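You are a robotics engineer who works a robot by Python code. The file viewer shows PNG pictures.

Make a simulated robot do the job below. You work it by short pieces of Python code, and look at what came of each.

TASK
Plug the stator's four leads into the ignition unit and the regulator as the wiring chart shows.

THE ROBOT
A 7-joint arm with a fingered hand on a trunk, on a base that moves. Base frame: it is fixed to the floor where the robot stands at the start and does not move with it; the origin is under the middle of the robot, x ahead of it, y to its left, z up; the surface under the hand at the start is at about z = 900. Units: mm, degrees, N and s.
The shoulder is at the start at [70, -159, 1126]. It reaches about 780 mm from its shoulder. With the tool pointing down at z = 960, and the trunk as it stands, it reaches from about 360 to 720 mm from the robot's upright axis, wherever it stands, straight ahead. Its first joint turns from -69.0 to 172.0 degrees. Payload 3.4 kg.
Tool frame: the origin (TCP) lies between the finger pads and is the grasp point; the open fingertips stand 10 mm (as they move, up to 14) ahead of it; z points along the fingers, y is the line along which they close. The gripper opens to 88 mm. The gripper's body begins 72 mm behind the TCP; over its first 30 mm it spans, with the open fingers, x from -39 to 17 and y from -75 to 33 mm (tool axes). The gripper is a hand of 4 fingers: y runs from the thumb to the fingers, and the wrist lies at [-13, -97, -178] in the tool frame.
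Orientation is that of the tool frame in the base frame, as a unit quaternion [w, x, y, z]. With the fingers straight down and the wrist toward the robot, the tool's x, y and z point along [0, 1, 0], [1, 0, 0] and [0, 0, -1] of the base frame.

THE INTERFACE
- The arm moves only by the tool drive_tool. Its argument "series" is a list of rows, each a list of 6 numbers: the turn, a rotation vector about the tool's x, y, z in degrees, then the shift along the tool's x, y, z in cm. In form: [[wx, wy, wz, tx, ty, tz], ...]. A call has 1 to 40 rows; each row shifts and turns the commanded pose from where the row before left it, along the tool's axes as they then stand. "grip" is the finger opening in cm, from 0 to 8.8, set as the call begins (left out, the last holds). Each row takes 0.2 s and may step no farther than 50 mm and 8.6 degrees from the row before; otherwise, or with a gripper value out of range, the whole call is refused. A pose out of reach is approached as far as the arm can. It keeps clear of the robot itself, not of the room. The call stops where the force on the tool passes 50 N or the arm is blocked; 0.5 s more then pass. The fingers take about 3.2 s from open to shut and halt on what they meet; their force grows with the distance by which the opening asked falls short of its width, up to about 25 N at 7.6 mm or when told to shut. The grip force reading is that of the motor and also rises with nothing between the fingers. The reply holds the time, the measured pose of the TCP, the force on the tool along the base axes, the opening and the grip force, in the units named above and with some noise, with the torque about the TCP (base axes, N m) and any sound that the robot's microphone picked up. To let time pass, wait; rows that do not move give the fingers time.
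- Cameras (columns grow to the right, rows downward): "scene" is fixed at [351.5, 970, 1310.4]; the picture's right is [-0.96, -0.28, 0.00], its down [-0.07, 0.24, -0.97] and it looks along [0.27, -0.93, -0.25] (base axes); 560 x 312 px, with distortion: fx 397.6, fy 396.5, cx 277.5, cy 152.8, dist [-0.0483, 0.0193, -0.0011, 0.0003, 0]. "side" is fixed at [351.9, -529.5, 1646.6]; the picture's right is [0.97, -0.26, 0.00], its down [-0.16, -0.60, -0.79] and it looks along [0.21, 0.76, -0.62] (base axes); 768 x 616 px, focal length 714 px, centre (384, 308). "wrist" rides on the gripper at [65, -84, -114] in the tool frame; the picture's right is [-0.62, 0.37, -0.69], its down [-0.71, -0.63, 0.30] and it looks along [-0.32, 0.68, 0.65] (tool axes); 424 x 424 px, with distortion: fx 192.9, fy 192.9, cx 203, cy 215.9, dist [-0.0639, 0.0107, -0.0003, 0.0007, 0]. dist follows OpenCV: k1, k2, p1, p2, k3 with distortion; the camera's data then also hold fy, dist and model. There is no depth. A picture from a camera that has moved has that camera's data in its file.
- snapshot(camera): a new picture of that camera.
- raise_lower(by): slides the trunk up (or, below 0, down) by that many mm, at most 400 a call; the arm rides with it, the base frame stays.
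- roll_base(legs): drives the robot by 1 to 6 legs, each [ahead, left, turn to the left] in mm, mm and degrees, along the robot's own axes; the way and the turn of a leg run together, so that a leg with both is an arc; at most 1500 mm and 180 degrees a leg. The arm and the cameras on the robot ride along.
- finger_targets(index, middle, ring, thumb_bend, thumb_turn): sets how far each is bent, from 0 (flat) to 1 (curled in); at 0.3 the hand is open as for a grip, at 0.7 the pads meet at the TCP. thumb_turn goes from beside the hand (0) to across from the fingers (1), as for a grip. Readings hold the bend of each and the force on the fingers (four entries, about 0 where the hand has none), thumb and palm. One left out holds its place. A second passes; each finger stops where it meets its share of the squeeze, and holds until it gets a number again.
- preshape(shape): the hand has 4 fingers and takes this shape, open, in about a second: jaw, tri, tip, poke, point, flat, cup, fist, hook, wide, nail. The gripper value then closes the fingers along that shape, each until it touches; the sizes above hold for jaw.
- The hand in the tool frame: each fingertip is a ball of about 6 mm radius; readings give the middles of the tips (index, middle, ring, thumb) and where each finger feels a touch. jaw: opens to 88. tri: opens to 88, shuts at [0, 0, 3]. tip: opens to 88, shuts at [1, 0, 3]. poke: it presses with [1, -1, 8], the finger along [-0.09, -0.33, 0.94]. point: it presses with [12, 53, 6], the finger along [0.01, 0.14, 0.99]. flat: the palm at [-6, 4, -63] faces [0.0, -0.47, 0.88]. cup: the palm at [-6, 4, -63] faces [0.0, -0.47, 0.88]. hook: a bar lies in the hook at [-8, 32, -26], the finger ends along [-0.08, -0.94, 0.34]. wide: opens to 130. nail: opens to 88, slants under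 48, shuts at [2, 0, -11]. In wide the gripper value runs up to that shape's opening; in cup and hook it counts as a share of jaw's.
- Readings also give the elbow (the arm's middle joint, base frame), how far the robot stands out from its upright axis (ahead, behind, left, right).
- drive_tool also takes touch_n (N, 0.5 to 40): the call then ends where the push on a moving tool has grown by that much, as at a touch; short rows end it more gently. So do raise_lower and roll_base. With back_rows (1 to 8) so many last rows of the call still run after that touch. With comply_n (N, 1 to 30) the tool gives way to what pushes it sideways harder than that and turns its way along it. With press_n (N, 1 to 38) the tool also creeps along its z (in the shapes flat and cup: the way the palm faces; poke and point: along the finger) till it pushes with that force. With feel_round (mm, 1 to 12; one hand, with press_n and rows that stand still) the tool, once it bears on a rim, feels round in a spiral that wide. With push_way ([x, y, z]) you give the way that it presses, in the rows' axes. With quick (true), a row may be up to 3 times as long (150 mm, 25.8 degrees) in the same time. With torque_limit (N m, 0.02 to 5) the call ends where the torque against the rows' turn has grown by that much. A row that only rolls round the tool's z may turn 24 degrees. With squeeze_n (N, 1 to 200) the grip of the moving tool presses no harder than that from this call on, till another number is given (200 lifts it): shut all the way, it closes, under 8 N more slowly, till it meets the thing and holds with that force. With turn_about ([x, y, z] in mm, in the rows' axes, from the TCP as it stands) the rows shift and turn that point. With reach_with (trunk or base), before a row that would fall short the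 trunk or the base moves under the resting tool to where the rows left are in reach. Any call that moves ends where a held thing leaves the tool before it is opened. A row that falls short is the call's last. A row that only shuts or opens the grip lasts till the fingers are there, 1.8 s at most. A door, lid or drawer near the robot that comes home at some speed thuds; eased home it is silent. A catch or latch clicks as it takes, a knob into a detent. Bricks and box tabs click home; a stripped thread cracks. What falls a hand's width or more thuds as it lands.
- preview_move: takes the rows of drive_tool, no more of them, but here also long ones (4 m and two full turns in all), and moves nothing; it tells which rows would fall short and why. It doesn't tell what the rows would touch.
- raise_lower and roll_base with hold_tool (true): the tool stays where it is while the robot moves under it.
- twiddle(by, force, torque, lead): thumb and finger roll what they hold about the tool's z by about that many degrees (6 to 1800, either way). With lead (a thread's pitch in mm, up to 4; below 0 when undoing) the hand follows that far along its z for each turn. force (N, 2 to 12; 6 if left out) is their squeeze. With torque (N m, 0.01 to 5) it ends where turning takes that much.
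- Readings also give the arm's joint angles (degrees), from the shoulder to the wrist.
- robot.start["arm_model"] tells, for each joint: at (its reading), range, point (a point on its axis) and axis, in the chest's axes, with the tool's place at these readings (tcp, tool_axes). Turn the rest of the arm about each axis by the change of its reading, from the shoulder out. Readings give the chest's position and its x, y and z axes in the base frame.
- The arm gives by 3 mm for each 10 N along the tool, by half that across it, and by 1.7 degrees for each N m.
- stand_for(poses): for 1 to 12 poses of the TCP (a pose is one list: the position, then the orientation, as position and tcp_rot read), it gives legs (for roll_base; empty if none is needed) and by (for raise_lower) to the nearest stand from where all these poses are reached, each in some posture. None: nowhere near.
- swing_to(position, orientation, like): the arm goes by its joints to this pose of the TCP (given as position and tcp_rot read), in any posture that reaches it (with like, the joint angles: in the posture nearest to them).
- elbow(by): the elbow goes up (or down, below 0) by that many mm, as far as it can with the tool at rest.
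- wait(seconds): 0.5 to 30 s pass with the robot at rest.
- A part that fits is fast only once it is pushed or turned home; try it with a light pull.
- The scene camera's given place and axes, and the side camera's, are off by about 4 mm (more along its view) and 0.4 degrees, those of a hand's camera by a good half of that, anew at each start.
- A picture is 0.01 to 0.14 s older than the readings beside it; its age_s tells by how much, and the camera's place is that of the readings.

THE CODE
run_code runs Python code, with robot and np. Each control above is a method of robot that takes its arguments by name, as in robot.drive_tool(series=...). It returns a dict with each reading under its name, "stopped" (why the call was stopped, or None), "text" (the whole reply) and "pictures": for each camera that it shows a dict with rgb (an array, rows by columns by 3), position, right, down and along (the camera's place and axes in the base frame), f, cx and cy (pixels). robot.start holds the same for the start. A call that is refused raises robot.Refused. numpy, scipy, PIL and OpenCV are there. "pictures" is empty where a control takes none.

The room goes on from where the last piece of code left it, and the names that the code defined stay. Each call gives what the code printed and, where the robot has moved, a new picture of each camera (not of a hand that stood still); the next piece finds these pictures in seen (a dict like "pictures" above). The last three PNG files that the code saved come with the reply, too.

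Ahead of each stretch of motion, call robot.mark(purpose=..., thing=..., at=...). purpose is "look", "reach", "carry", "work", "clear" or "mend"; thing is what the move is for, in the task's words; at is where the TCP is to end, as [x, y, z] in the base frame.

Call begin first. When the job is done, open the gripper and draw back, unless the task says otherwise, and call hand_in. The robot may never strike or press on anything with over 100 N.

Request:
begin()

```text
The code runs in /workdir/runs/start0.
time_s: 0.0
position: [587.9, -200.1, 1040.5]
tcp_rot: [0.001, 0.707, 0.707, -0.001]
force: [0.0, 0.1, 0.7]
torque: [0.01, -0.01, -0.03]
gripper_width: 87.4
finger_force: 0.1
shape: jaw
bend: [0.3, 0.3, 0.3, 0.3, 0.97]
finger forces: [0.1, 0.0, 0.0, 0.0, 0.0, 0.1]
fingertips: [[5.5, 48.9, 1.9], [-9.5, 50.0, 3.4], [-22.4, 50.1, 0.4], [0.7, -50.6, 0.9]]
joint angles: [151.2, 9.2, -1.1, 93.7, -7.9, -20.3, -1.4]
elbow: [227.7, -203.7, 1353.6]
trunk travel left (down, up): [-749.0, 91.0]
robot x, y, heading: [-0.6, 1.1, -0.2]
stands out: [651.0, 225.0, 227.0, 256.0]
chest position: [2.0, -0.3, 1125.7]
chest axes: [[1.0, 0.0, -0.0007], [0.0, 1.0, 0.001], [0.0007, -0.001, 1.0]]
at 0 s; pictures: scene, wrist, side
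```

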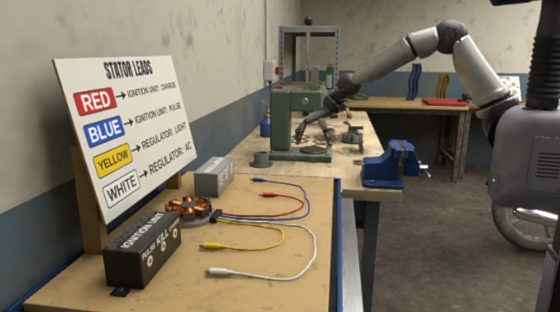

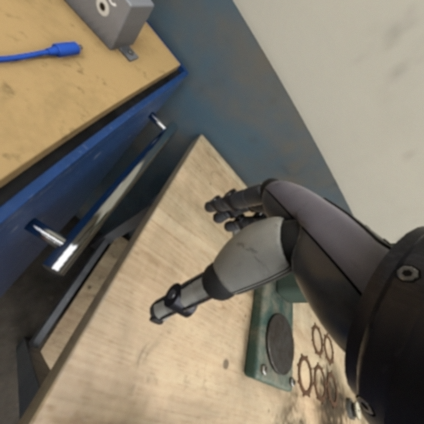

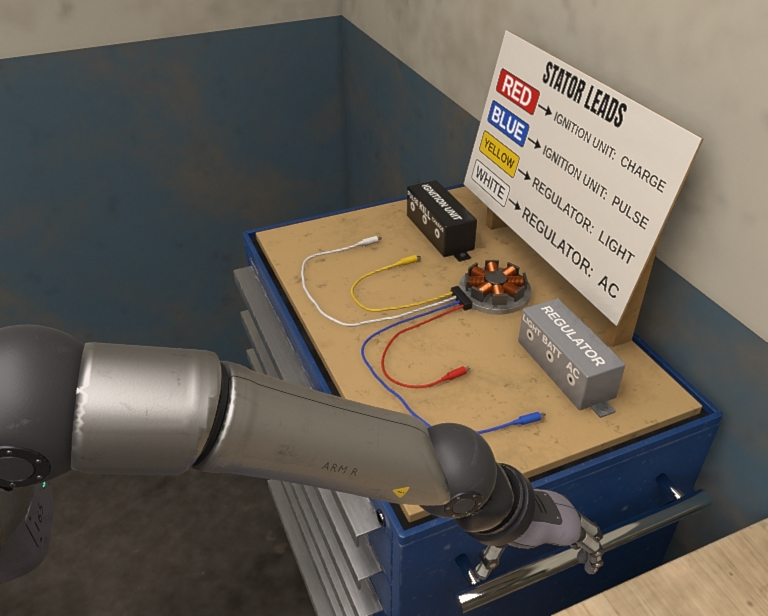

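```python
import numpy as np, cv2
from PIL import Image
S=robot.start
print(S.keys())
for k,p in S['pictures'].items():
    print(k,{a:(b if a!='rgb' else b.shape) for a,b in p.items()})
print(S['arm_model'])
def crop(p,x0,y0,x1,y1,s,name):
    im=Image.fromarray(p['rgb'] if isinstance(p,dict) else p).crop((x0,y0,x1,y1))
    im=im.resize(((x1-x0)*s,(y1-y0)*s),Image.BICUBIC); im.save(name)
crop(S['pictures']['side'],340,160,540,320,6,'a.png')
crop(S['pictures']['side'],430,280,650,450,6,'b.png')
crop(S['pictures']['scene'],90,140,330,310,5,'c.png')
```

```text
dict_keys(['stopped', 'text', 'time_s', 'position', 'tcp_rot', 'force', 'torque', 'gripper_width', 'finger_force', 'shape', 'bend', 'finger forces', 'fingertips', 'joint angles', 'elbow', 'trunk travel left (down, up)', 'robot x, y, heading', 'stands out', 'chest position', 'chest axes', 'pictures', 'arm_model'])
scene {'position': array([ 351.5,  970. , 1310.4]), 'right': array([-0.9592, -0.2829,  0.    ]), 'down': array([-0.0704,  0.2389, -0.9685]), 'along': array([ 0.2739, -0.9289, -0.249 ]), 'f': 397.6, 'cx': 277.5, 'cy': 152.8, 'fy': 396.5, 'dist': array([-0.0483,  0.0193, -0.0011,  0.0003,  0.    ]), 'model': 'radial', 'age_s': 0.051, 'rgb': (312, 560, 3)}
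wrist {'position': array([ 503.6, -135.7, 1155.7]), 'right': array([ 0.3692, -0.6218,  0.6907]), 'down': array([-0.6303, -0.7137, -0.3056]), 'along': array([ 0.683 , -0.3224, -0.6554]), 'f': 192.9, 'cx': 203.0, 'cy': 215.9, 'fy': 192.9, 'dist': array([-0.0639,  0.0107, -0.0003,  0.0007,  0.    ]), 'model': 'radial', 'age_s': 0.04, 'rgb': (424, 424, 3)}
side {'position': array([ 351.9, -529.5, 1646.6]), 'right': array([ 0.9652, -0.2614,  0.    ]), 'down': array([-0.1614, -0.596 , -0.7866]), 'along': array([ 0.2056,  0.7593, -0.6175]), 'f': 713.5, 'cx': 384.0, 'cy': 308.0, 'age_s': 0.023, 'rgb': (616, 768, 3)}
{'at': [151.18, 9.2, -1.14, 93.72, -7.9, -20.33, -1.44], 'range': [[-66.0, 170.0], [-23.0, 147.0], [-147.0, 147.0], [2.0, 144.0], [-164.0, 164.0], [-115.0, 115.0], [-172.0, 172.0]], 'point': [[69.2, -91.0, 0.4], [69.2, -157.7, 0.5], [109.1, -171.0, 73.1], [227.2, -202.8, 228.7], [321.1, -208.2, 202.0], [488.5, -210.2, 94.8], [521.6, -210.2, 50.9]], 'axis': [[0.0, -1.0, 0.001], [0.8764, -0.0005, -0.4815], [0.4753, -0.1591, 0.8653], [0.0944, 0.9871, 0.1296], [0.8421, -0.0097, -0.5393], [-0.0206, -0.9997, -0.014], [0.6024, -0.0012, -0.7982]], 'slides': [False, False, False, False, False, False, False], 'tcp': [585.5, -197.8, -82.9], 'tool_axes': [[0.0005, 1.0, -0.0011], [1.0, -0.0005, 0.0007], [0.0007, -0.0011, -1.0]]}
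at 0 s; pictures: a.png, b.png, c.png
```

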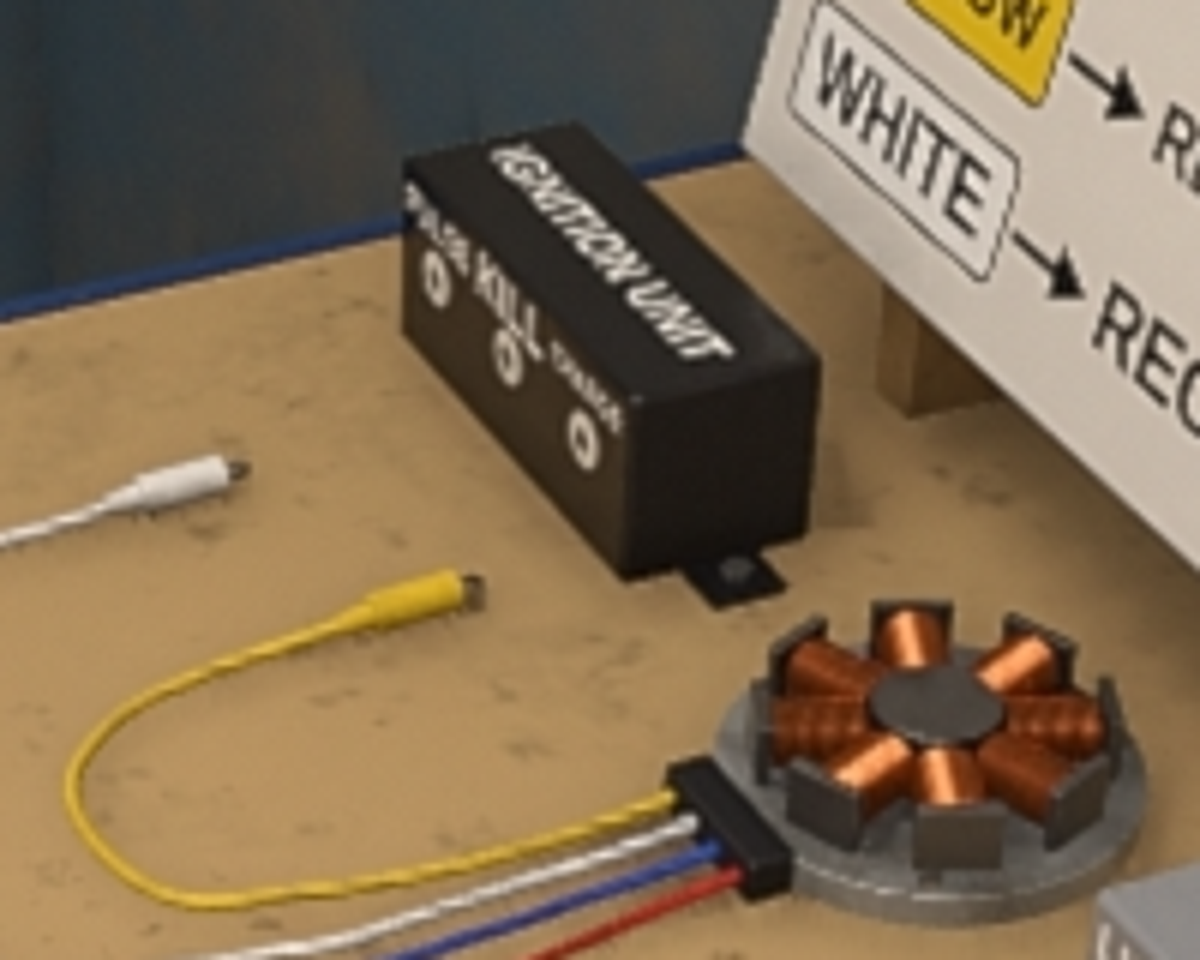

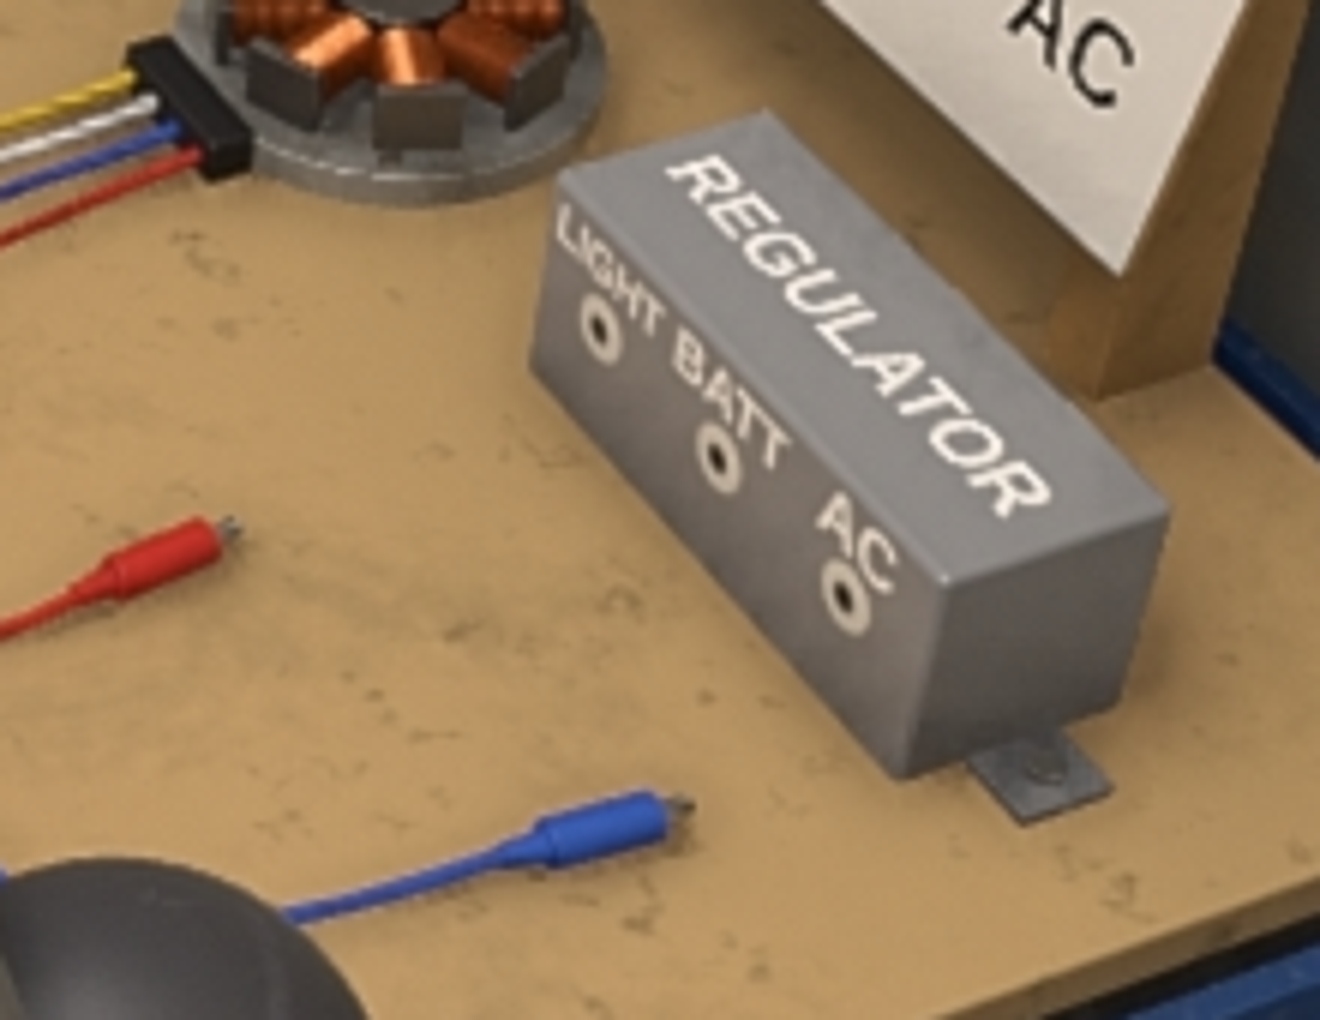

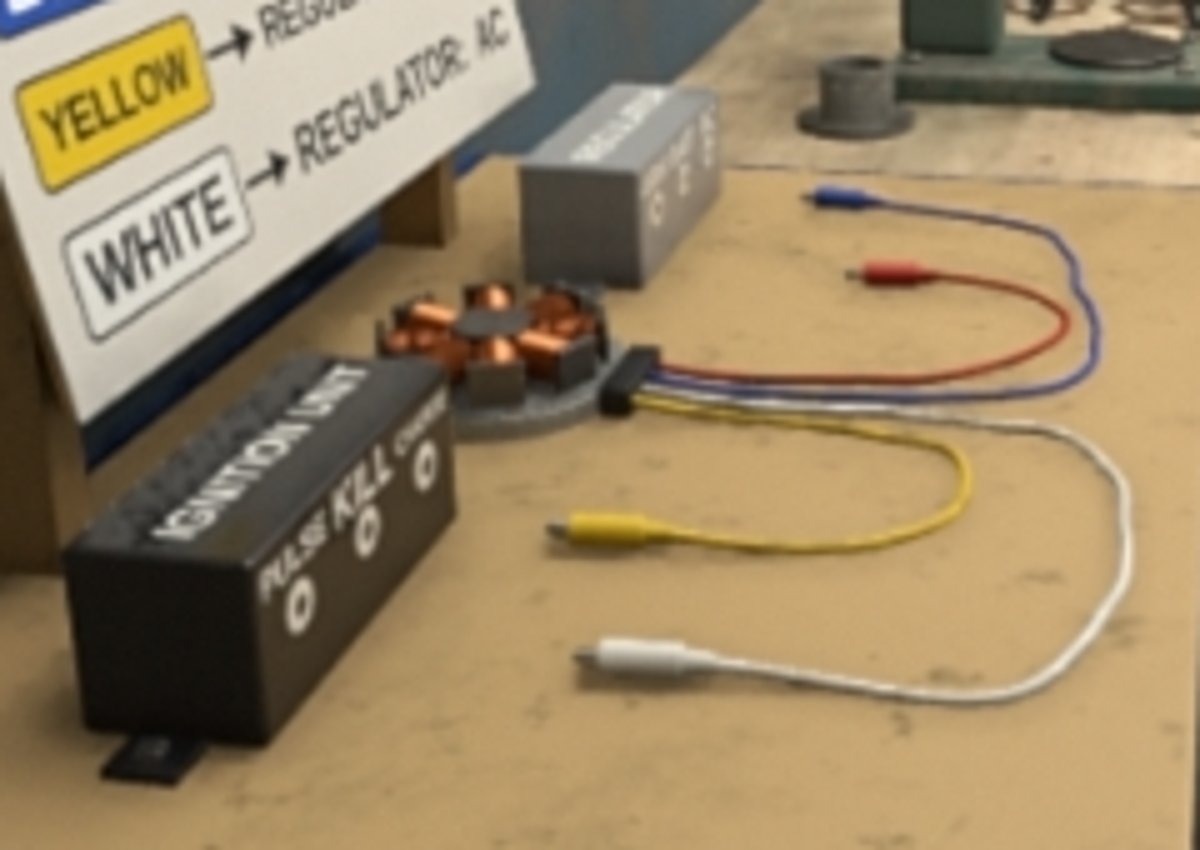

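```python
from scipy.spatial.transform import Rotation as Rot
def K(p):
    return np.array([[p['f'],0,p['cx']],[0,p.get('fy',p['f']),p['cy']],[0,0,1.]])
def D(p): return np.array(p.get('dist',np.zeros(5)),float)
def Rc(p):
    R=np.array([p['right'],p['down'],p['along']],float)
    u,s,vt=np.linalg.svd(R); return u@vt
def ray(p,uv):
    n=cv2.undistortPointsIter(np.array([[uv]],float),K(p),D(p),None,None,(cv2.TERM_CRITERIA_COUNT|cv2.TERM_CRITERIA_EPS,100,1e-9))[0,0]
    d=Rc(p).T@np.array([n[0],n[1],1.]); return np.array(p['position'],float),d/np.linalg.norm(d)
def proj(p,X):
    X=np.atleast_2d(np.array(X,float)); Xc=(X-p['position'])@Rc(p).T
    uv,_=cv2.projectPoints(Xc,np.zeros(3),np.zeros(3),K(p),D(p)); return uv[:,0,:].squeeze()
def tri(obs):
    A=np.zeros((3,3));b=np.zeros(3);rs=[]
    for p,uv in obs:
        o,d=ray(p,uv);M=np.eye(3)-np.outer(d,d);A+=M;b+=M@o;rs.append((o,M))
    X=np.linalg.solve(A,b); return X,[round(float(np.linalg.norm(M@(X-o))),1) for o,M in rs]
def onz(p,uv,z):
    o,d=ray(p,uv); return o+d*(z-o[2])/d[2]
def avg(cam,n=8):
    ps=[robot.snapshot(camera=cam)['pictures'][cam] for i in range(n)]
    p=dict(ps[-1]); p['rgb']=np.mean([q['rgb'].astype(float) for q in ps],0).round().astype(np.uint8)
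    for k in ['position','right','down','along']: p[k]=np.mean([q[k] for q in ps],0)
    return p
np.set_printoptions(precision=2,suppress=True,linewidth=150)
sd0=avg('side');sc0=avg('scene');wr0=avg('wrist')
def un(x0,y0,s): return lambda x,y:(x0+x/s-0.5,y0+y/s-0.5)
a=un(340,160,6);b=un(430,280,6);c=un(90,140,5)
pts={'PULSE':(a(436,280),c(299,606)),'KILL':(a(508,360),c(366,531)),'CHARGE':(a(584,442),c(426,466)),
'LIGHT':(b(600,328),c(657,209)),'BATT':(b(718,458),c(686,177)),'AC':(b(845,598),c(709,150)),
'white_tip':(a(249,466),c(574,657)),'white_front':(a(225,472),c(597,656)),'white_back':(a(140,493),c(685,658)),
'yel_tip':(a(484,585),c(546,529)),'yel_front':(a(460,589),c(569,528)),'yel_back':(a(374,609),c(646,529)),
'red_tip':(b(240,523),c(846,273)),'red_front':(b(213,537),c(864,272)),'red_back':(b(115,576),c(921,273)),
'blue_tip':(b(694,805),c(802,197)),'blue_front':(b(662,813),c(817,197)),'blue_back':(b(545,842),c(864,200)),
'ign_top_fl':(a(404,160),c(253,560)),'ign_top_fr':(a(636,402),c(447,368)),'ign_top_bl':(a(578,122),c(68,549)),'ign_bot_fl':(a(404,330),c(268,744)),'ign_bot_fr':(a(623,580),c(456,518)),
'reg_top_fl':(b(558,174),c(640,170)),'reg_top_bl':(b(766,110),c(520,163)),'reg_top_fr':(b(946,583),c(718,92)),'reg_top_br':(b(1168,505),c(612,84)),'reg_bot_fl':(b(530,368),c(641,286)),'reg_bot_fr':(b(900,779),c(720,190))}
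for k,(u,v) in pts.items():
    print(k,*tri([(sd0,u),(sc0,v)]))
crop(sd0,230,150,730,540,3,'a.png')
crop(wr0,0,0,212,140,6,'b.png')
```

```text
PULSE [ 685.36  518.45 1010.08] [2.4, 2.4]
KILL [ 692.36  470.56 1009.72] [2.3, 2.3]
CHARGE [ 698.95  422.81 1009.81] [2.6, 2.6]
LIGHT [ 739.26  142.49 1009.43] [3.1, 3.1]
BATT [ 745.4    93.76 1010.19] [3.1, 3.1]
AC [ 752.64   46.4  1009.83] [2.8, 2.8]
white_tip [617.16 478.08 981.85] [2.7, 2.7]
white_front [609.83 476.4  982.32] [2.4, 2.4]
white_back [583.07 470.74 983.14] [2.7, 2.7]
yel_tip [664.81 403.41 981.12] [2.4, 2.4]
yel_front [657.03 401.7  982.04] [2.7, 2.7]
yel_back [630.36 396.52 983.32] [3.2, 3.2]
red_tip [648.57 130.21 981.83] [3.2, 3.2]
red_front [640.75 127.11 982.11] [3.4, 3.4]
red_back [614.74 120.75 982.15] [3.7, 3.7]
blue_tip [710.45  23.51 980.85] [3.6, 3.6]
blue_front [702.44  22.63 981.4 ] [3.8, 3.8]
blue_back [675.88  21.77 981.52] [3.2, 3.2]
ign_top_fl [ 682.    541.7  1037.87] [2.4, 2.4]
ign_top_fr [ 703.69  398.04 1036.04] [3.3, 3.3]
ign_top_bl [ 738.47  550.54 1037.3 ] [2.9, 2.9]
ign_bot_fl [683.08 542.99 979.14] [2.9, 2.9]
ign_bot_fr [703.59 399.21 978.  ] [3.1, 3.1]
reg_top_fl [ 735.93  166.55 1036.68] [3.2, 3.2]
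reg_top_bl [ 792.71  175.38 1037.54] [2.8, 2.8]
reg_top_fr [ 757.76   21.44 1035.14] [3.6, 3.6]
reg_top_br [ 814.44   30.07 1036.7 ] [2.2, 2.2]
reg_bot_fl [737.04 166.74 978.5 ] [2.2, 2.2]
reg_bot_fr [758.    20.72 979.14] [2.8, 2.8]
at 0 s; pictures: a.png, b.png
```

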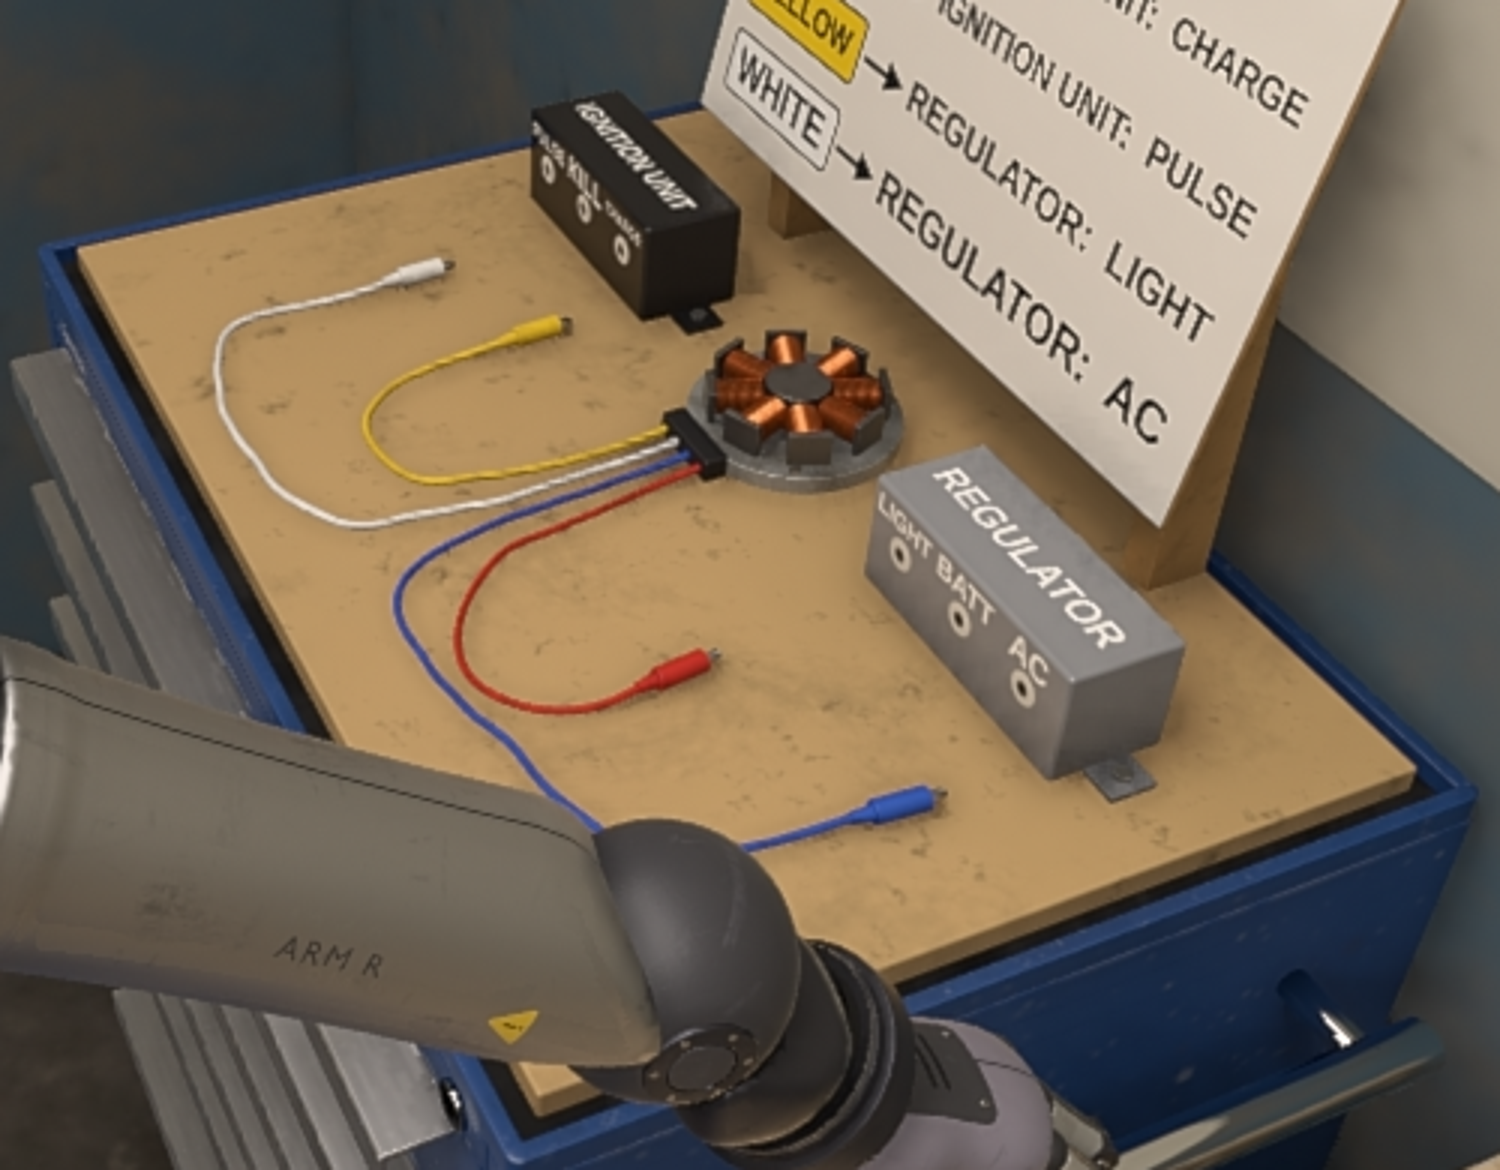

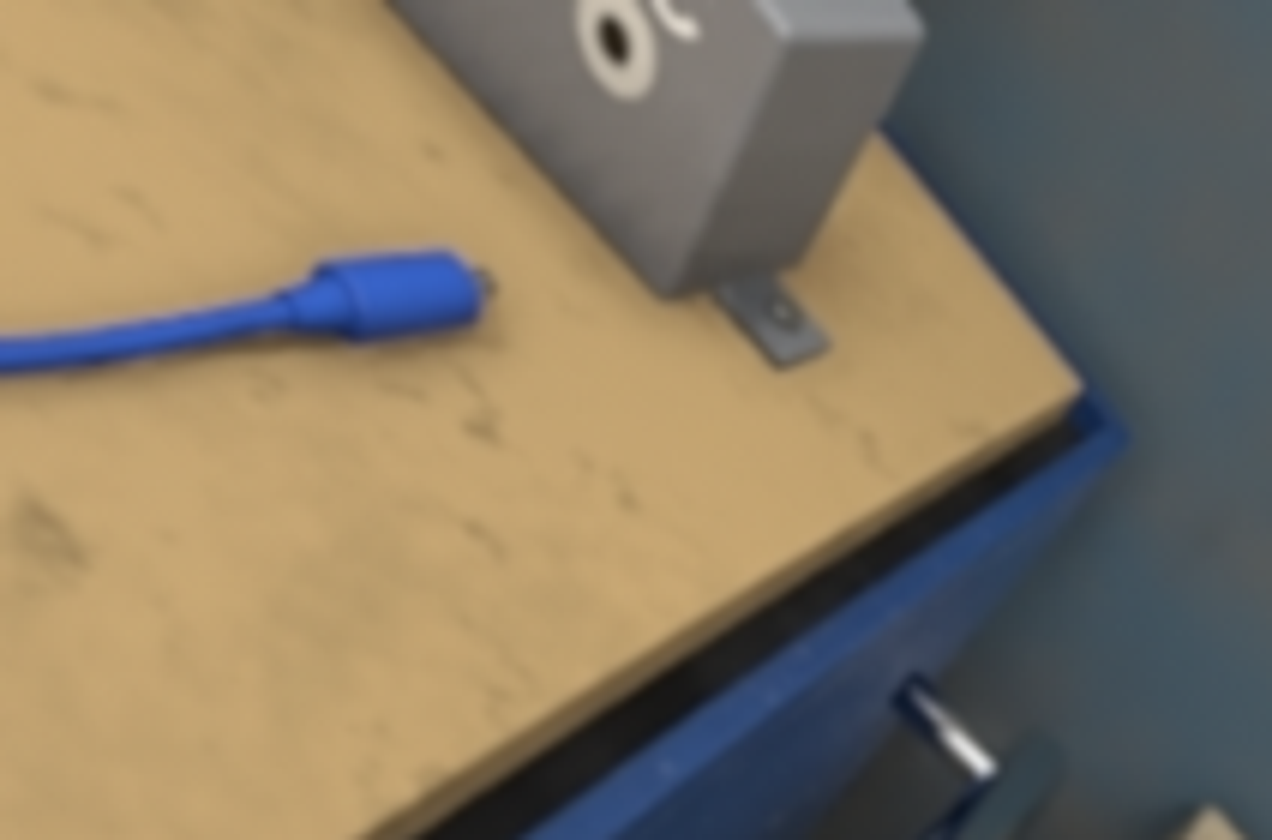

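```python
g=un(230,150,3)
for n,uv in dict(fl=(77,250),fr=(540,1103),br=(1415,770),rim_fl=(40,250),rim_fr=(515,1165),exit=(683,447)).items(): print(n,onz(sd0,g(*uv),977))
for z in (940,920,900): print('handle',z,onz(sd0,g(12,362),z))
print('chart TL',tri([(sd0,(506,31)),(sc0,(53,59))]),'TR',tri([(sd0,(701,138)),(sc0,(175,55))]),'BR',tri([(sd0,(616,325)),(sc0,(197,158))]),'BL',tri([(sd0,(464,184)),(sc0,(106,225))]))
cab={'yel':[(668,432),(560,462),(440,481),(390,466),(366,425),(390,385),(450,358),(500,340)],
'white':[(675,443),(560,482),(450,512),(350,525),(280,492),(230,430),(217,370),(235,325),(300,305),(385,281)],
'red':[(700,466),(600,512),(510,549),(470,600),(459,650),(490,698),(560,711),(635,688)],
'blue':[(688,456),(500,518),(420,562),(397,605),(440,680),(510,745),(600,830),(680,855),(745,848),(850,820)]}
for k,v in cab.items():
    P=np.array([onz(sd0,g(*q),979) for q in v]); print(k,np.linalg.norm(np.diff(P,axis=0),axis=1).sum(),P[:,:2].round().tolist())
AM=S['arm_model']
def fk(q):
    R=np.eye(3);t=np.zeros(3);P=[]
    for i in range(7):
        p=np.array(AM['point'][i]);ax=np.array(AM['axis'][i]);ax=ax/np.linalg.norm(ax)
        P.append(R@p+t)
        Ri=Rot.from_rotvec(ax*np.radians(q[i]-AM['at'][i])).as_matrix()
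        t=t+R@(p-Ri@p);R=R@Ri
    return R@np.array(AM['tcp'])+t,R@np.array(AM['tool_axes']).T,np.array(P)
def Rdown(yaw):
    c_,s_=np.cos(np.radians(yaw)),np.sin(np.radians(yaw))
    x=np.array([c_,s_,0]);z=np.array([0,0,-1.]);return np.array([x,np.cross(z,x),z]).T
def quat(R):
    q=Rot.from_matrix(R).as_quat();return [q[3],q[0],q[1],q[2]]
def Rq(q): return Rot.from_quat([q[1],q[2],q[3],q[0]]).as_matrix()
T=[((689,22,986),2),((668,516,1013),8.2),((644,399,986),11),((722,140,1013),8.2),((628,124,986),13.7),((596,473,986),12),((735,44,1013),8.2),((689,22,1060),2),((580,520,1070),8)]
for off in (0,180):
    r=robot.stand_for(poses=[list(map(float,p))+quat(Rdown(y+off)) for p,y in T]); print(off,r)
```

```text
fl [412.42 559.25 977.  ]
fr [504.12 -75.35 977.  ]
br [917.03 -11.81 977.  ]
rim_fl [391.53 564.91 977.  ]
rim_fr [487.87 -98.16 977.  ]
exit [690.27 287.25 977.  ]
handle 940 [364.87 508.75 940.  ]
handle 920 [365.23 538.14 920.  ]
handle 900 [365.6  567.52 900.  ]
chart TL (array([ 826.  ,  506.04, 1302.9 ]), [2.0, 2.0]) TR (array([ 876.78,   83.89, 1305.91]), [4.6, 4.6]) BR (array([ 830.79,   87.26, 1047.7 ]), [5.1, 5.1]) BL (array([ 772.53,  500.94, 1049.37]), [3.5, 3.5])
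yel 301.271104299899 [[686.0, 299.0], [625.0, 289.0], [562.0, 290.0], [540.0, 309.0], [536.0, 346.0], [557.0, 377.0], [594.0, 393.0], [625.0, 403.0]]
white 474.6531801008084 [[686.0, 289.0], [620.0, 274.0], [560.0, 265.0], [510.0, 268.0], [482.0, 302.0], [467.0, 360.0], [470.0, 415.0], [487.0, 455.0], [526.0, 465.0], [578.0, 477.0]]
red 297.93722527283654 [[692.0, 268.0], [632.0, 246.0], [581.0, 230.0], [552.0, 199.0], [538.0, 167.0], [544.0, 133.0], [571.0, 117.0], [608.0, 122.0]]
blue 471.21350645712687 [[689.0, 277.0], [583.0, 254.0], [536.0, 232.0], [518.0, 205.0], [525.0, 150.0], [544.0, 103.0], [567.0, 45.0], [594.0, 24.0], [621.0, 20.0], [669.0, 23.0]]
0 {'stopped': None, 'text': 'legs: [[150.0, 225.0, 0.0], [0.0, 0.0, 90.0]]\nby: 0.0', 'legs': [[150.0, 225.0, 0.0], [0.0, 0.0, 90.0]], 'by': 0.0, 'pictures': {}}
180 {'stopped': None, 'text': 'legs: [[150.0, 75.0, 0.0], [0.0, 0.0, 90.0]]\nby: 0.0', 'legs': [[150.0, 75.0, 0.0], [0.0, 0.0, 90.0]], 'by': 0.0, 'pictures': {}}
at 0 s; pictures: scene, wrist, side
```

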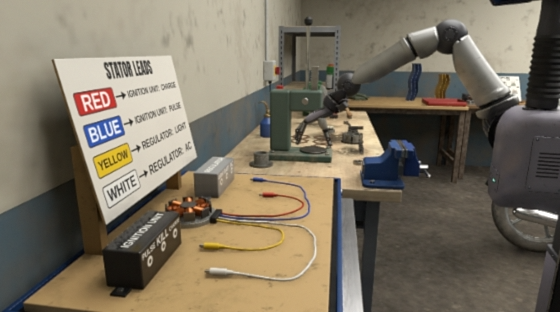

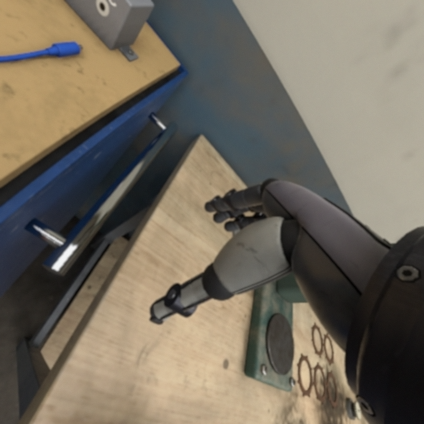

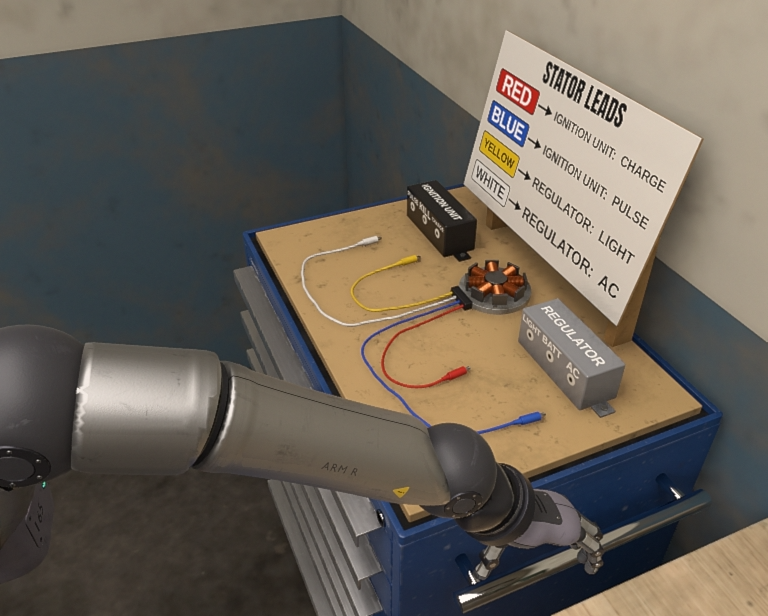

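```python
import time
RNG=np.array(AM['range'])
AX=np.array(AM['axis']);AX/=np.linalg.norm(AX,axis=1)[:,None];PT=np.array(AM['point']);AT=np.array(AM['at'])
def rod(ax,th):
    Kx=np.array([[0,-ax[2],ax[1]],[ax[2],0,-ax[0]],[-ax[1],ax[0],0]]);return np.eye(3)+np.sin(th)*Kx+(1-np.cos(th))*Kx@Kx
def fkj(q):
    R=np.eye(3);t=np.zeros(3);P=[];A=[]
    for i in range(7):
        P.append(R@PT[i]+t);A.append(R@AX[i])
        Ri=rod(AX[i],np.radians(q[i]-AT[i]));t=t+R@(PT[i]-Ri@PT[i]);R=R@Ri
    p=R@np.array(AM['tcp'])+t;P=np.array(P);A=np.array(A)
    J=np.vstack([np.cross(A,p-P).T,200*A.T])
    return p,R@np.array(AM['tool_axes']).T,P,J
def ik(p,R,q0,n=40):
    q=np.array(q0,float);mid=RNG.mean(1);hw=(RNG[:,1]-RNG[:,0])/2
    for i in range(n):
        pp,RR,P,J=fkj(q)
        e=np.r_[p-pp,200*Rot.from_matrix(R@RR.T).as_rotvec()]
        en=np.linalg.norm(e)
        if en>80:e=e*80/en
        Ji=J.T@np.linalg.inv(J@J.T+100*np.eye(6))
        gq=-((q-mid)/hw)**5*0.3
        dq=Ji@e+((np.eye(7)-Ji@J)@gq if i<n-6 else 0)
        q=np.clip(q+np.degrees(dq),RNG[:,0],RNG[:,1])
    return q,en,P
def evalst(bx,by,h,zc,off,verbose=False):
    Rb=Rot.from_euler('z',h,degrees=True).as_matrix();o=np.array([bx,by,zc]);q=AT.copy();m=[];es=[]
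    for p,y in T:
        q,e,P=ik(Rb.T@(np.array(p)-o),Rb.T@Rdown(y+off),q)
        m.append(np.min(np.minimum(q-RNG[:,0],RNG[:,1]-q)));es.append(e)
        if verbose: print(p,q.round(),round(e,1),'elbow',(Rb@P[3]+o).round(),'wr',(Rb@P[5]+o).round())
    return round(min(m),1),round(max(es),1)
t0=time.time()
for off in (0,180):
  for h in (8,30,50,70,90):
    out=[]
    for by in (100,200,300,400,500):
        bx=365+(520-by)*0.144-275
        out.append((by,evalst(bx,by,h,1200,off)))
    print(off,h,out)
print(time.time()-t0)
```

```text
0 8 [(100, (np.float64(0.0), np.float64(451.6))), (200, (np.float64(0.0), np.float64(266.7))), (300, (np.float64(0.0), np.float64(197.6))), (400, (np.float64(0.0), np.float64(2.3))), (500, (np.float64(13.3), np.float64(0.0)))]
0 30 [(100, (np.float64(0.0), np.float64(888.3))), (200, (np.float64(0.0), np.float64(745.3))), (300, (np.float64(7.9), np.float64(0.0))), (400, (np.float64(15.4), np.float64(0.0))), (500, (np.float64(15.1), np.float64(0.0)))]
0 50 [(100, (np.float64(0.0), np.float64(578.3))), (200, (np.float64(10.7), np.float64(0.0))), (300, (np.float64(14.0), np.float64(0.0))), (400, (np.float64(13.3), np.float64(0.0))), (500, (np.float64(9.0), np.float64(0.0)))]
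0 70 [(100, (np.float64(9.8), np.float64(81.0))), (200, (np.float64(12.5), np.float64(0.0))), (300, (np.float64(9.3), np.float64(0.0))), (400, (np.float64(0.0), np.float64(25.5))), (500, (np.float64(0.0), np.float64(709.1)))]
0 90 [(100, (np.float64(13.3), np.float64(0.0))), (200, (np.float64(14.6), np.float64(0.0))), (300, (np.float64(13.7), np.float64(0.0))), (400, (np.float64(19.2), np.float64(0.0))), (500, (np.float64(0.0), np.float64(734.6)))]
180 8 [(100, (np.float64(0.0), np.float64(218.1))), (200, (np.float64(0.0), np.float64(1213.2))), (300, (np.float64(20.8), np.float64(11.3))), (400, (np.float64(0.0), np.float64(275.1))), (500, (np.float64(0.0), np.float64(493.2)))]
180 30 [(100, (np.float64(0.0), np.float64(1148.5))), (200, (np.float64(20.4), np.float64(0.0))), (300, (np.float64(17.2), np.float64(0.0))), (400, (np.float64(0.0), np.float64(226.1))), (500, (np.float64(0.0), np.float64(720.1)))]
180 50 [(100, (np.float64(16.5), np.float64(0.0))), (200, (np.float64(16.4), np.float64(0.0))), (300, (np.float64(11.6), np.float64(0.0))), (400, (np.float64(0.0), np.float64(800.1))), (500, (np.float64(0.0), np.float64(699.5)))]
180 70 [(100, (np.float64(8.6), np.float64(0.0))), (200, (np.float64(2.6), np.float64(0.0))), (300, (np.float64(0.0), np.float64(644.5))), (400, (np.float64(0.0), np.float64(728.4))), (500, (np.float64(0.0), np.float64(661.2)))]
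180 90 [(100, (np.float64(0.0), np.float64(29.2))), (200, (np.float64(0.0), np.float64(28.7))), (300, (np.float64(0.0), np.float64(680.0))), (400, (np.float64(0.0), np.float64(431.5))), (500, (np.float64(0.0), np.float64(554.4)))]
3.48714017868042
at 0 s; pictures: none, as the robot has not moved
```

```python
for st in [(107,400,30,1200,0),(105,420,35,1126,0),(100,470,25,1200,0),(120,300,50,1200,0),(135,200,90,1200,0),(125,260,25,1200,180)]:
    print(st);evalst(*st,verbose=True)
```

```text
(107, 400, 30, 1200, 0)
(689, 22, 986) [113.  17. -63.  83.  26. -33.  55.] 0.0 elbow [ 510.  327. 1291.] wr [ 673.  118. 1164.]
(668, 516, 1013) [124.  -8.   3.  69. -31. -78. 133.] 0.0 elbow [ 438.  454. 1334.] wr [ 642.  610. 1191.]
(644, 399, 986) [135.  -4.  -6.  98. -35. -54. 132.] 0.0 elbow [ 425.  422. 1378.] wr [ 613.  492. 1164.]
(722, 140, 1013) [131.  14. -40.  87. -23. -39.  93.] 0.0 elbow [ 475.  330. 1360.] wr [ 696.  234. 1191.]
(628, 124, 986) [133.   5. -49. 114. -15. -14.  84.] 0.0 elbow [ 456.  367. 1375.] wr [ 593.  215. 1164.]
(596, 473, 986) [136.  -8.   7.  99. -36. -62. 143.] 0.0 elbow [ 410.  439. 1380.] wr [ 564.  565. 1164.]
(735, 44, 1013) [132.  30. -43.  75. -28. -39.  85.] 0.0 elbow [ 486.  258. 1340.] wr [ 709.  138. 1191.]
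(689, 22, 1060) [132.  19. -60.  83.  -3. -39.  69.] 0.0 elbow [ 477.  299. 1361.] wr [ 673.  118. 1238.]
(580, 520, 1070) [143.  -7.  15.  90. -32. -80. 142.] 0.0 elbow [ 388.  429. 1404.] wr [ 554.  614. 1248.]
(105, 420, 35, 1126, 0)
(689, 22, 986) [122.  23. -74.  81.  26. -40.  47.] 0.0 elbow [ 504.  343. 1250.] wr [ 673.  118. 1164.]
(668, 516, 1013) [137.  -6.  -7.  77. -24. -78. 124.] 0.0 elbow [ 410.  474. 1309.] wr [ 642.  610. 1191.]
(644, 399, 986) [147.  -4. -17. 104. -29. -56. 120.] 0.0 elbow [ 389.  441. 1346.] wr [ 613.  492. 1164.]
(722, 140, 1013) [136.  14. -56.  86.  -8. -43.  74.] 0.0 elbow [ 463.  370. 1308.] wr [ 696.  234. 1191.]
(628, 124, 986) [140.   5. -63. 113.   6. -21.  55.] 0.0 elbow [ 435.  400. 1329.] wr [ 593.  215. 1164.]
(596, 473, 986) [150.  -5.  -1. 106. -32. -64. 133.] 0.0 elbow [ 373.  446. 1353.] wr [ 564.  565. 1164.]
(735, 44, 1013) [136.  29. -60.  71.  -9. -44.  66.] 0.0 elbow [ 482.  299. 1285.] wr [ 709.  138. 1191.]
(689, 22, 1060) [131.  21. -78.  77.  17. -48.  49.] 0.0 elbow [ 483.  336. 1288.] wr [ 673.  118. 1238.]
(580, 520, 1070) [155.  -5.   6.  94. -28. -84. 133.] 0.0 elbow [ 354.  436. 1367.] wr [ 554.  614. 1248.]
(100, 470, 25, 1200, 0)
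(689, 22, 986) [110.  24. -61.  69.  24. -37.  53.] 0.0 elbow [ 500.  329. 1272.] wr [ 673.  118. 1164.]
(668, 516, 1013) [128.  -6.   3.  77. -34. -71. 130.] 0.0 elbow [ 430.  484. 1351.] wr [ 642.  610. 1191.]
(644, 399, 986) [136.  -3.  -9. 101. -38. -49. 128.] 0.0 elbow [ 420.  456. 1382.] wr [ 613.  492. 1164.]
(722, 140, 1013) [129.  21. -38.  77. -27. -40.  89.] 0.0 elbow [ 470.  340. 1345.] wr [ 696.  234. 1191.]
(628, 124, 986) [132.  12. -49. 106. -19. -15.  80.] 0.0 elbow [ 454.  374. 1368.] wr [ 593.  215. 1164.]
(596, 473, 986) [139.  -6.   4. 104. -40. -56. 140.] 0.0 elbow [ 401.  473. 1390.] wr [ 564.  565. 1164.]
(735, 44, 1013) [128.  39. -33.  59. -36. -45.  81.] 0.0 elbow [ 470.  260. 1310.] wr [ 709.  138. 1191.]
(689, 22, 1060) [131.  29. -54.  69. -11. -43.  69.] 0.0 elbow [ 464.  295. 1343.] wr [ 673.  118. 1238.]
(580, 520, 1070) [147.  -5.  14.  98. -36. -74. 140.] 0.0 elbow [ 375.  456. 1419.] wr [ 554.  614. 1248.]
(120, 300, 50, 1200, 0)
(689, 22, 986) [118.  24. -72. 100.  33. -28.  50.] 0.0 elbow [ 533.  333. 1307.] wr [ 673.  118. 1164.]
(668, 516, 1013) [121.  -8. -20.  68.  -9. -77. 127.] 0.0 elbow [ 425.  463. 1323.] wr [ 642.  610. 1191.]
(644, 399, 986) [133.  -6. -23. 101. -16. -53. 126.] 0.0 elbow [ 413.  435. 1371.] wr [ 613.  492. 1164.]
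(722, 140, 1013) [130.  14. -58. 100.  -3. -34.  85.] 0.0 elbow [ 491.  357. 1361.] wr [ 696.  234. 1191.]
(628, 124, 986) [132.   7. -60. 126.   4. -12.  73.] 0.0 elbow [ 467.  377. 1374.] wr [ 593.  215. 1164.]
(596, 473, 986) [134.  -9. -10.  97. -19. -61. 138.] 0.0 elbow [ 397.  444. 1373.] wr [ 564.  565. 1164.]
(735, 44, 1013) [133.  28. -65.  92.  -6. -31.  76.] 0.0 elbow [ 518.  291. 1354.] wr [ 709.  138. 1191.]
(689, 22, 1060) [130.  20. -78. 100.  18. -34.  56.] 0.0 elbow [ 505.  326. 1360.] wr [ 673.  118. 1238.]
(580, 520, 1070) [141.  -9.  -4.  87. -17. -80. 139.] 0.0 elbow [ 381.  430. 1396.] wr [ 554.  614. 1248.]
(135, 200, 90, 1200, 0)
(689, 22, 986) [122.  60. -99. 100.  57. -35.  32.] 0.0 elbow [ 549.  364. 1266.] wr [ 673.  118. 1164.]
(668, 516, 1013) [106.  10. -70.  75.  30. -78. 102.] 0.0 elbow [ 368.  532. 1265.] wr [ 642.  610. 1191.]
(644, 399, 986) [111.   7. -69. 105.  31. -54.  88.] 0.0 elbow [ 351.  529. 1290.] wr [ 613.  492. 1164.]
(722, 140, 1013) [117.  43. -91. 102.  45. -40.  47.] 0.0 elbow [ 503.  435. 1286.] wr [ 696.  234. 1191.]
(628, 124, 986) [121.  37. -89. 127.  73. -23.  12.] 0.0 elbow [ 483.  447. 1306.] wr [ 593.  215. 1164.]
(596, 473, 986) [111.  -4. -64. 102.  31. -62.  98.] 0.0 elbow [ 299.  537. 1288.] wr [ 564.  565. 1164.]
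(735, 44, 1013) [114.  59. -98.  93.  61. -43.  30.] 0.0 elbow [ 548.  376. 1252.] wr [ 709.  138. 1191.]
(689, 22, 1060) [ 93.  60. -98. 100.  75. -60.  20.] 0.0 elbow [ 549.  383. 1212.] wr [ 673.  118. 1238.]
(580, 520, 1070) [114.  -8. -72.  93.  29. -81. 102.] 0.0 elbow [ 279.  529. 1308.] wr [ 554.  614. 1248.]
(125, 260, 25, 1200, 180)
(689, 22, 986) [125.  85.  43.  69. -45. -79. -91.] 0.0 elbow [ 415.  -84. 1209.] wr [ 705.  -74. 1164.]
(668, 516, 1013) [105.  20.  58.  62. -34. -48. -54.] 0.0 elbow [ 526.  190. 1257.] wr [ 694.  422. 1191.]
(644, 399, 986) [110.  44.  55.  88. -41. -44. -58.] 0.0 elbow [ 520.   75. 1258.] wr [ 675.  306. 1164.]
(722, 140, 1013) [113.  69.  55.  69. -40. -75. -85.] 0.0 elbow [ 469.  -33. 1233.] wr [ 748.   46. 1191.]
(628, 124, 986) [111.  89.  62.  96. -54. -74. -80.] 0.0 elbow [ 401.  -94. 1198.] wr [ 663.   33. 1164.]
(596, 473, 986) [105.  35.  62.  91. -52. -40. -42.] 0.0 elbow [ 530.  118. 1251.] wr [ 629.  381. 1164.]
(735, 44, 1013) [ 109.   69.   56.   49.  -37.  -87. -100.] 0.0 elbow [ 470.  -32. 1225.] wr [ 761.  -50. 1191.]
(689, 22, 1060) [118.  86.  67.  69. -53. -91. -82.] 0.0 elbow [ 413.  -86. 1212.] wr [ 705.  -74. 1238.]
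(580, 520, 1070) [112.  29.  68.  88. -54. -46. -27.] 0.0 elbow [ 522.  147. 1286.] wr [ 606.  426. 1248.]
at 0 s; pictures: none, as the robot has not moved
```

```python
def st(r,full=False):
    if full: print(r['text']);return
    R=Rq(r['tcp_rot'])
    print('t',r['time_s'],'stop',r['stopped'],'pos',r['position'],'yaw %.1f'%np.degrees(np.arctan2(R[1,0],R[0,0])),'z',R[:,2].round(3).tolist(),'F',r['force'],'w',r['gripper_width'],'ff',r['finger forces'])
robot.mark(purpose='reach',thing='blue lead',at=[689,22,986])
r=robot.raise_lower(by=60);st(r)
r=robot.roll_base(legs=[[70,160,0]]);st(r,True)
```

```text
t 1.2 stop None pos [585.8, -199.8, 1101.5] yaw 90.0 z [-0.001, -0.001, -1.0] F [0.3, -0.5, -0.4] w 87.6 ff [0.1, 0.0, 0.1, 0.0, 0.1, 0.0]
time_s: 3.4
position: [656.3, -40.3, 1101.1]
tcp_rot: [0.0, 0.707, 0.707, -0.001]
force: [0.2, 0.0, -0.6]
torque: [0.03, 0.01, 0.01]
gripper_width: 87.6
finger_force: 0.0
shape: jaw
bend: [0.3, 0.3, 0.3, 0.3, 0.97]
finger forces: [0.1, 0.1, 0.0, 0.1, 0.0, 0.0]
fingertips: [[5.5, 48.9, 1.9], [-9.5, 50.0, 3.4], [-22.4, 50.1, 0.4], [0.7, -50.6, 0.9]]
joint angles: [151.2, 9.3, -1.1, 93.7, -7.9, -20.5, -1.5]
elbow: [294.4, -42.8, 1412.9]
trunk travel left (down, up): [-808.0, 32.0]
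robot x, y, heading: [69.0, 160.7, 0.1]
stands out: [651.0, 250.0, 261.0, 260.0]
chest position: [71.0, 158.5, 1185.2]
chest axes: [[1.0, -0.0001, -0.0005], [0.0001, 1.0, 0.0014], [0.0005, -0.0014, 1.0]]
at 3 s; pictures: scene, wrist, side
```

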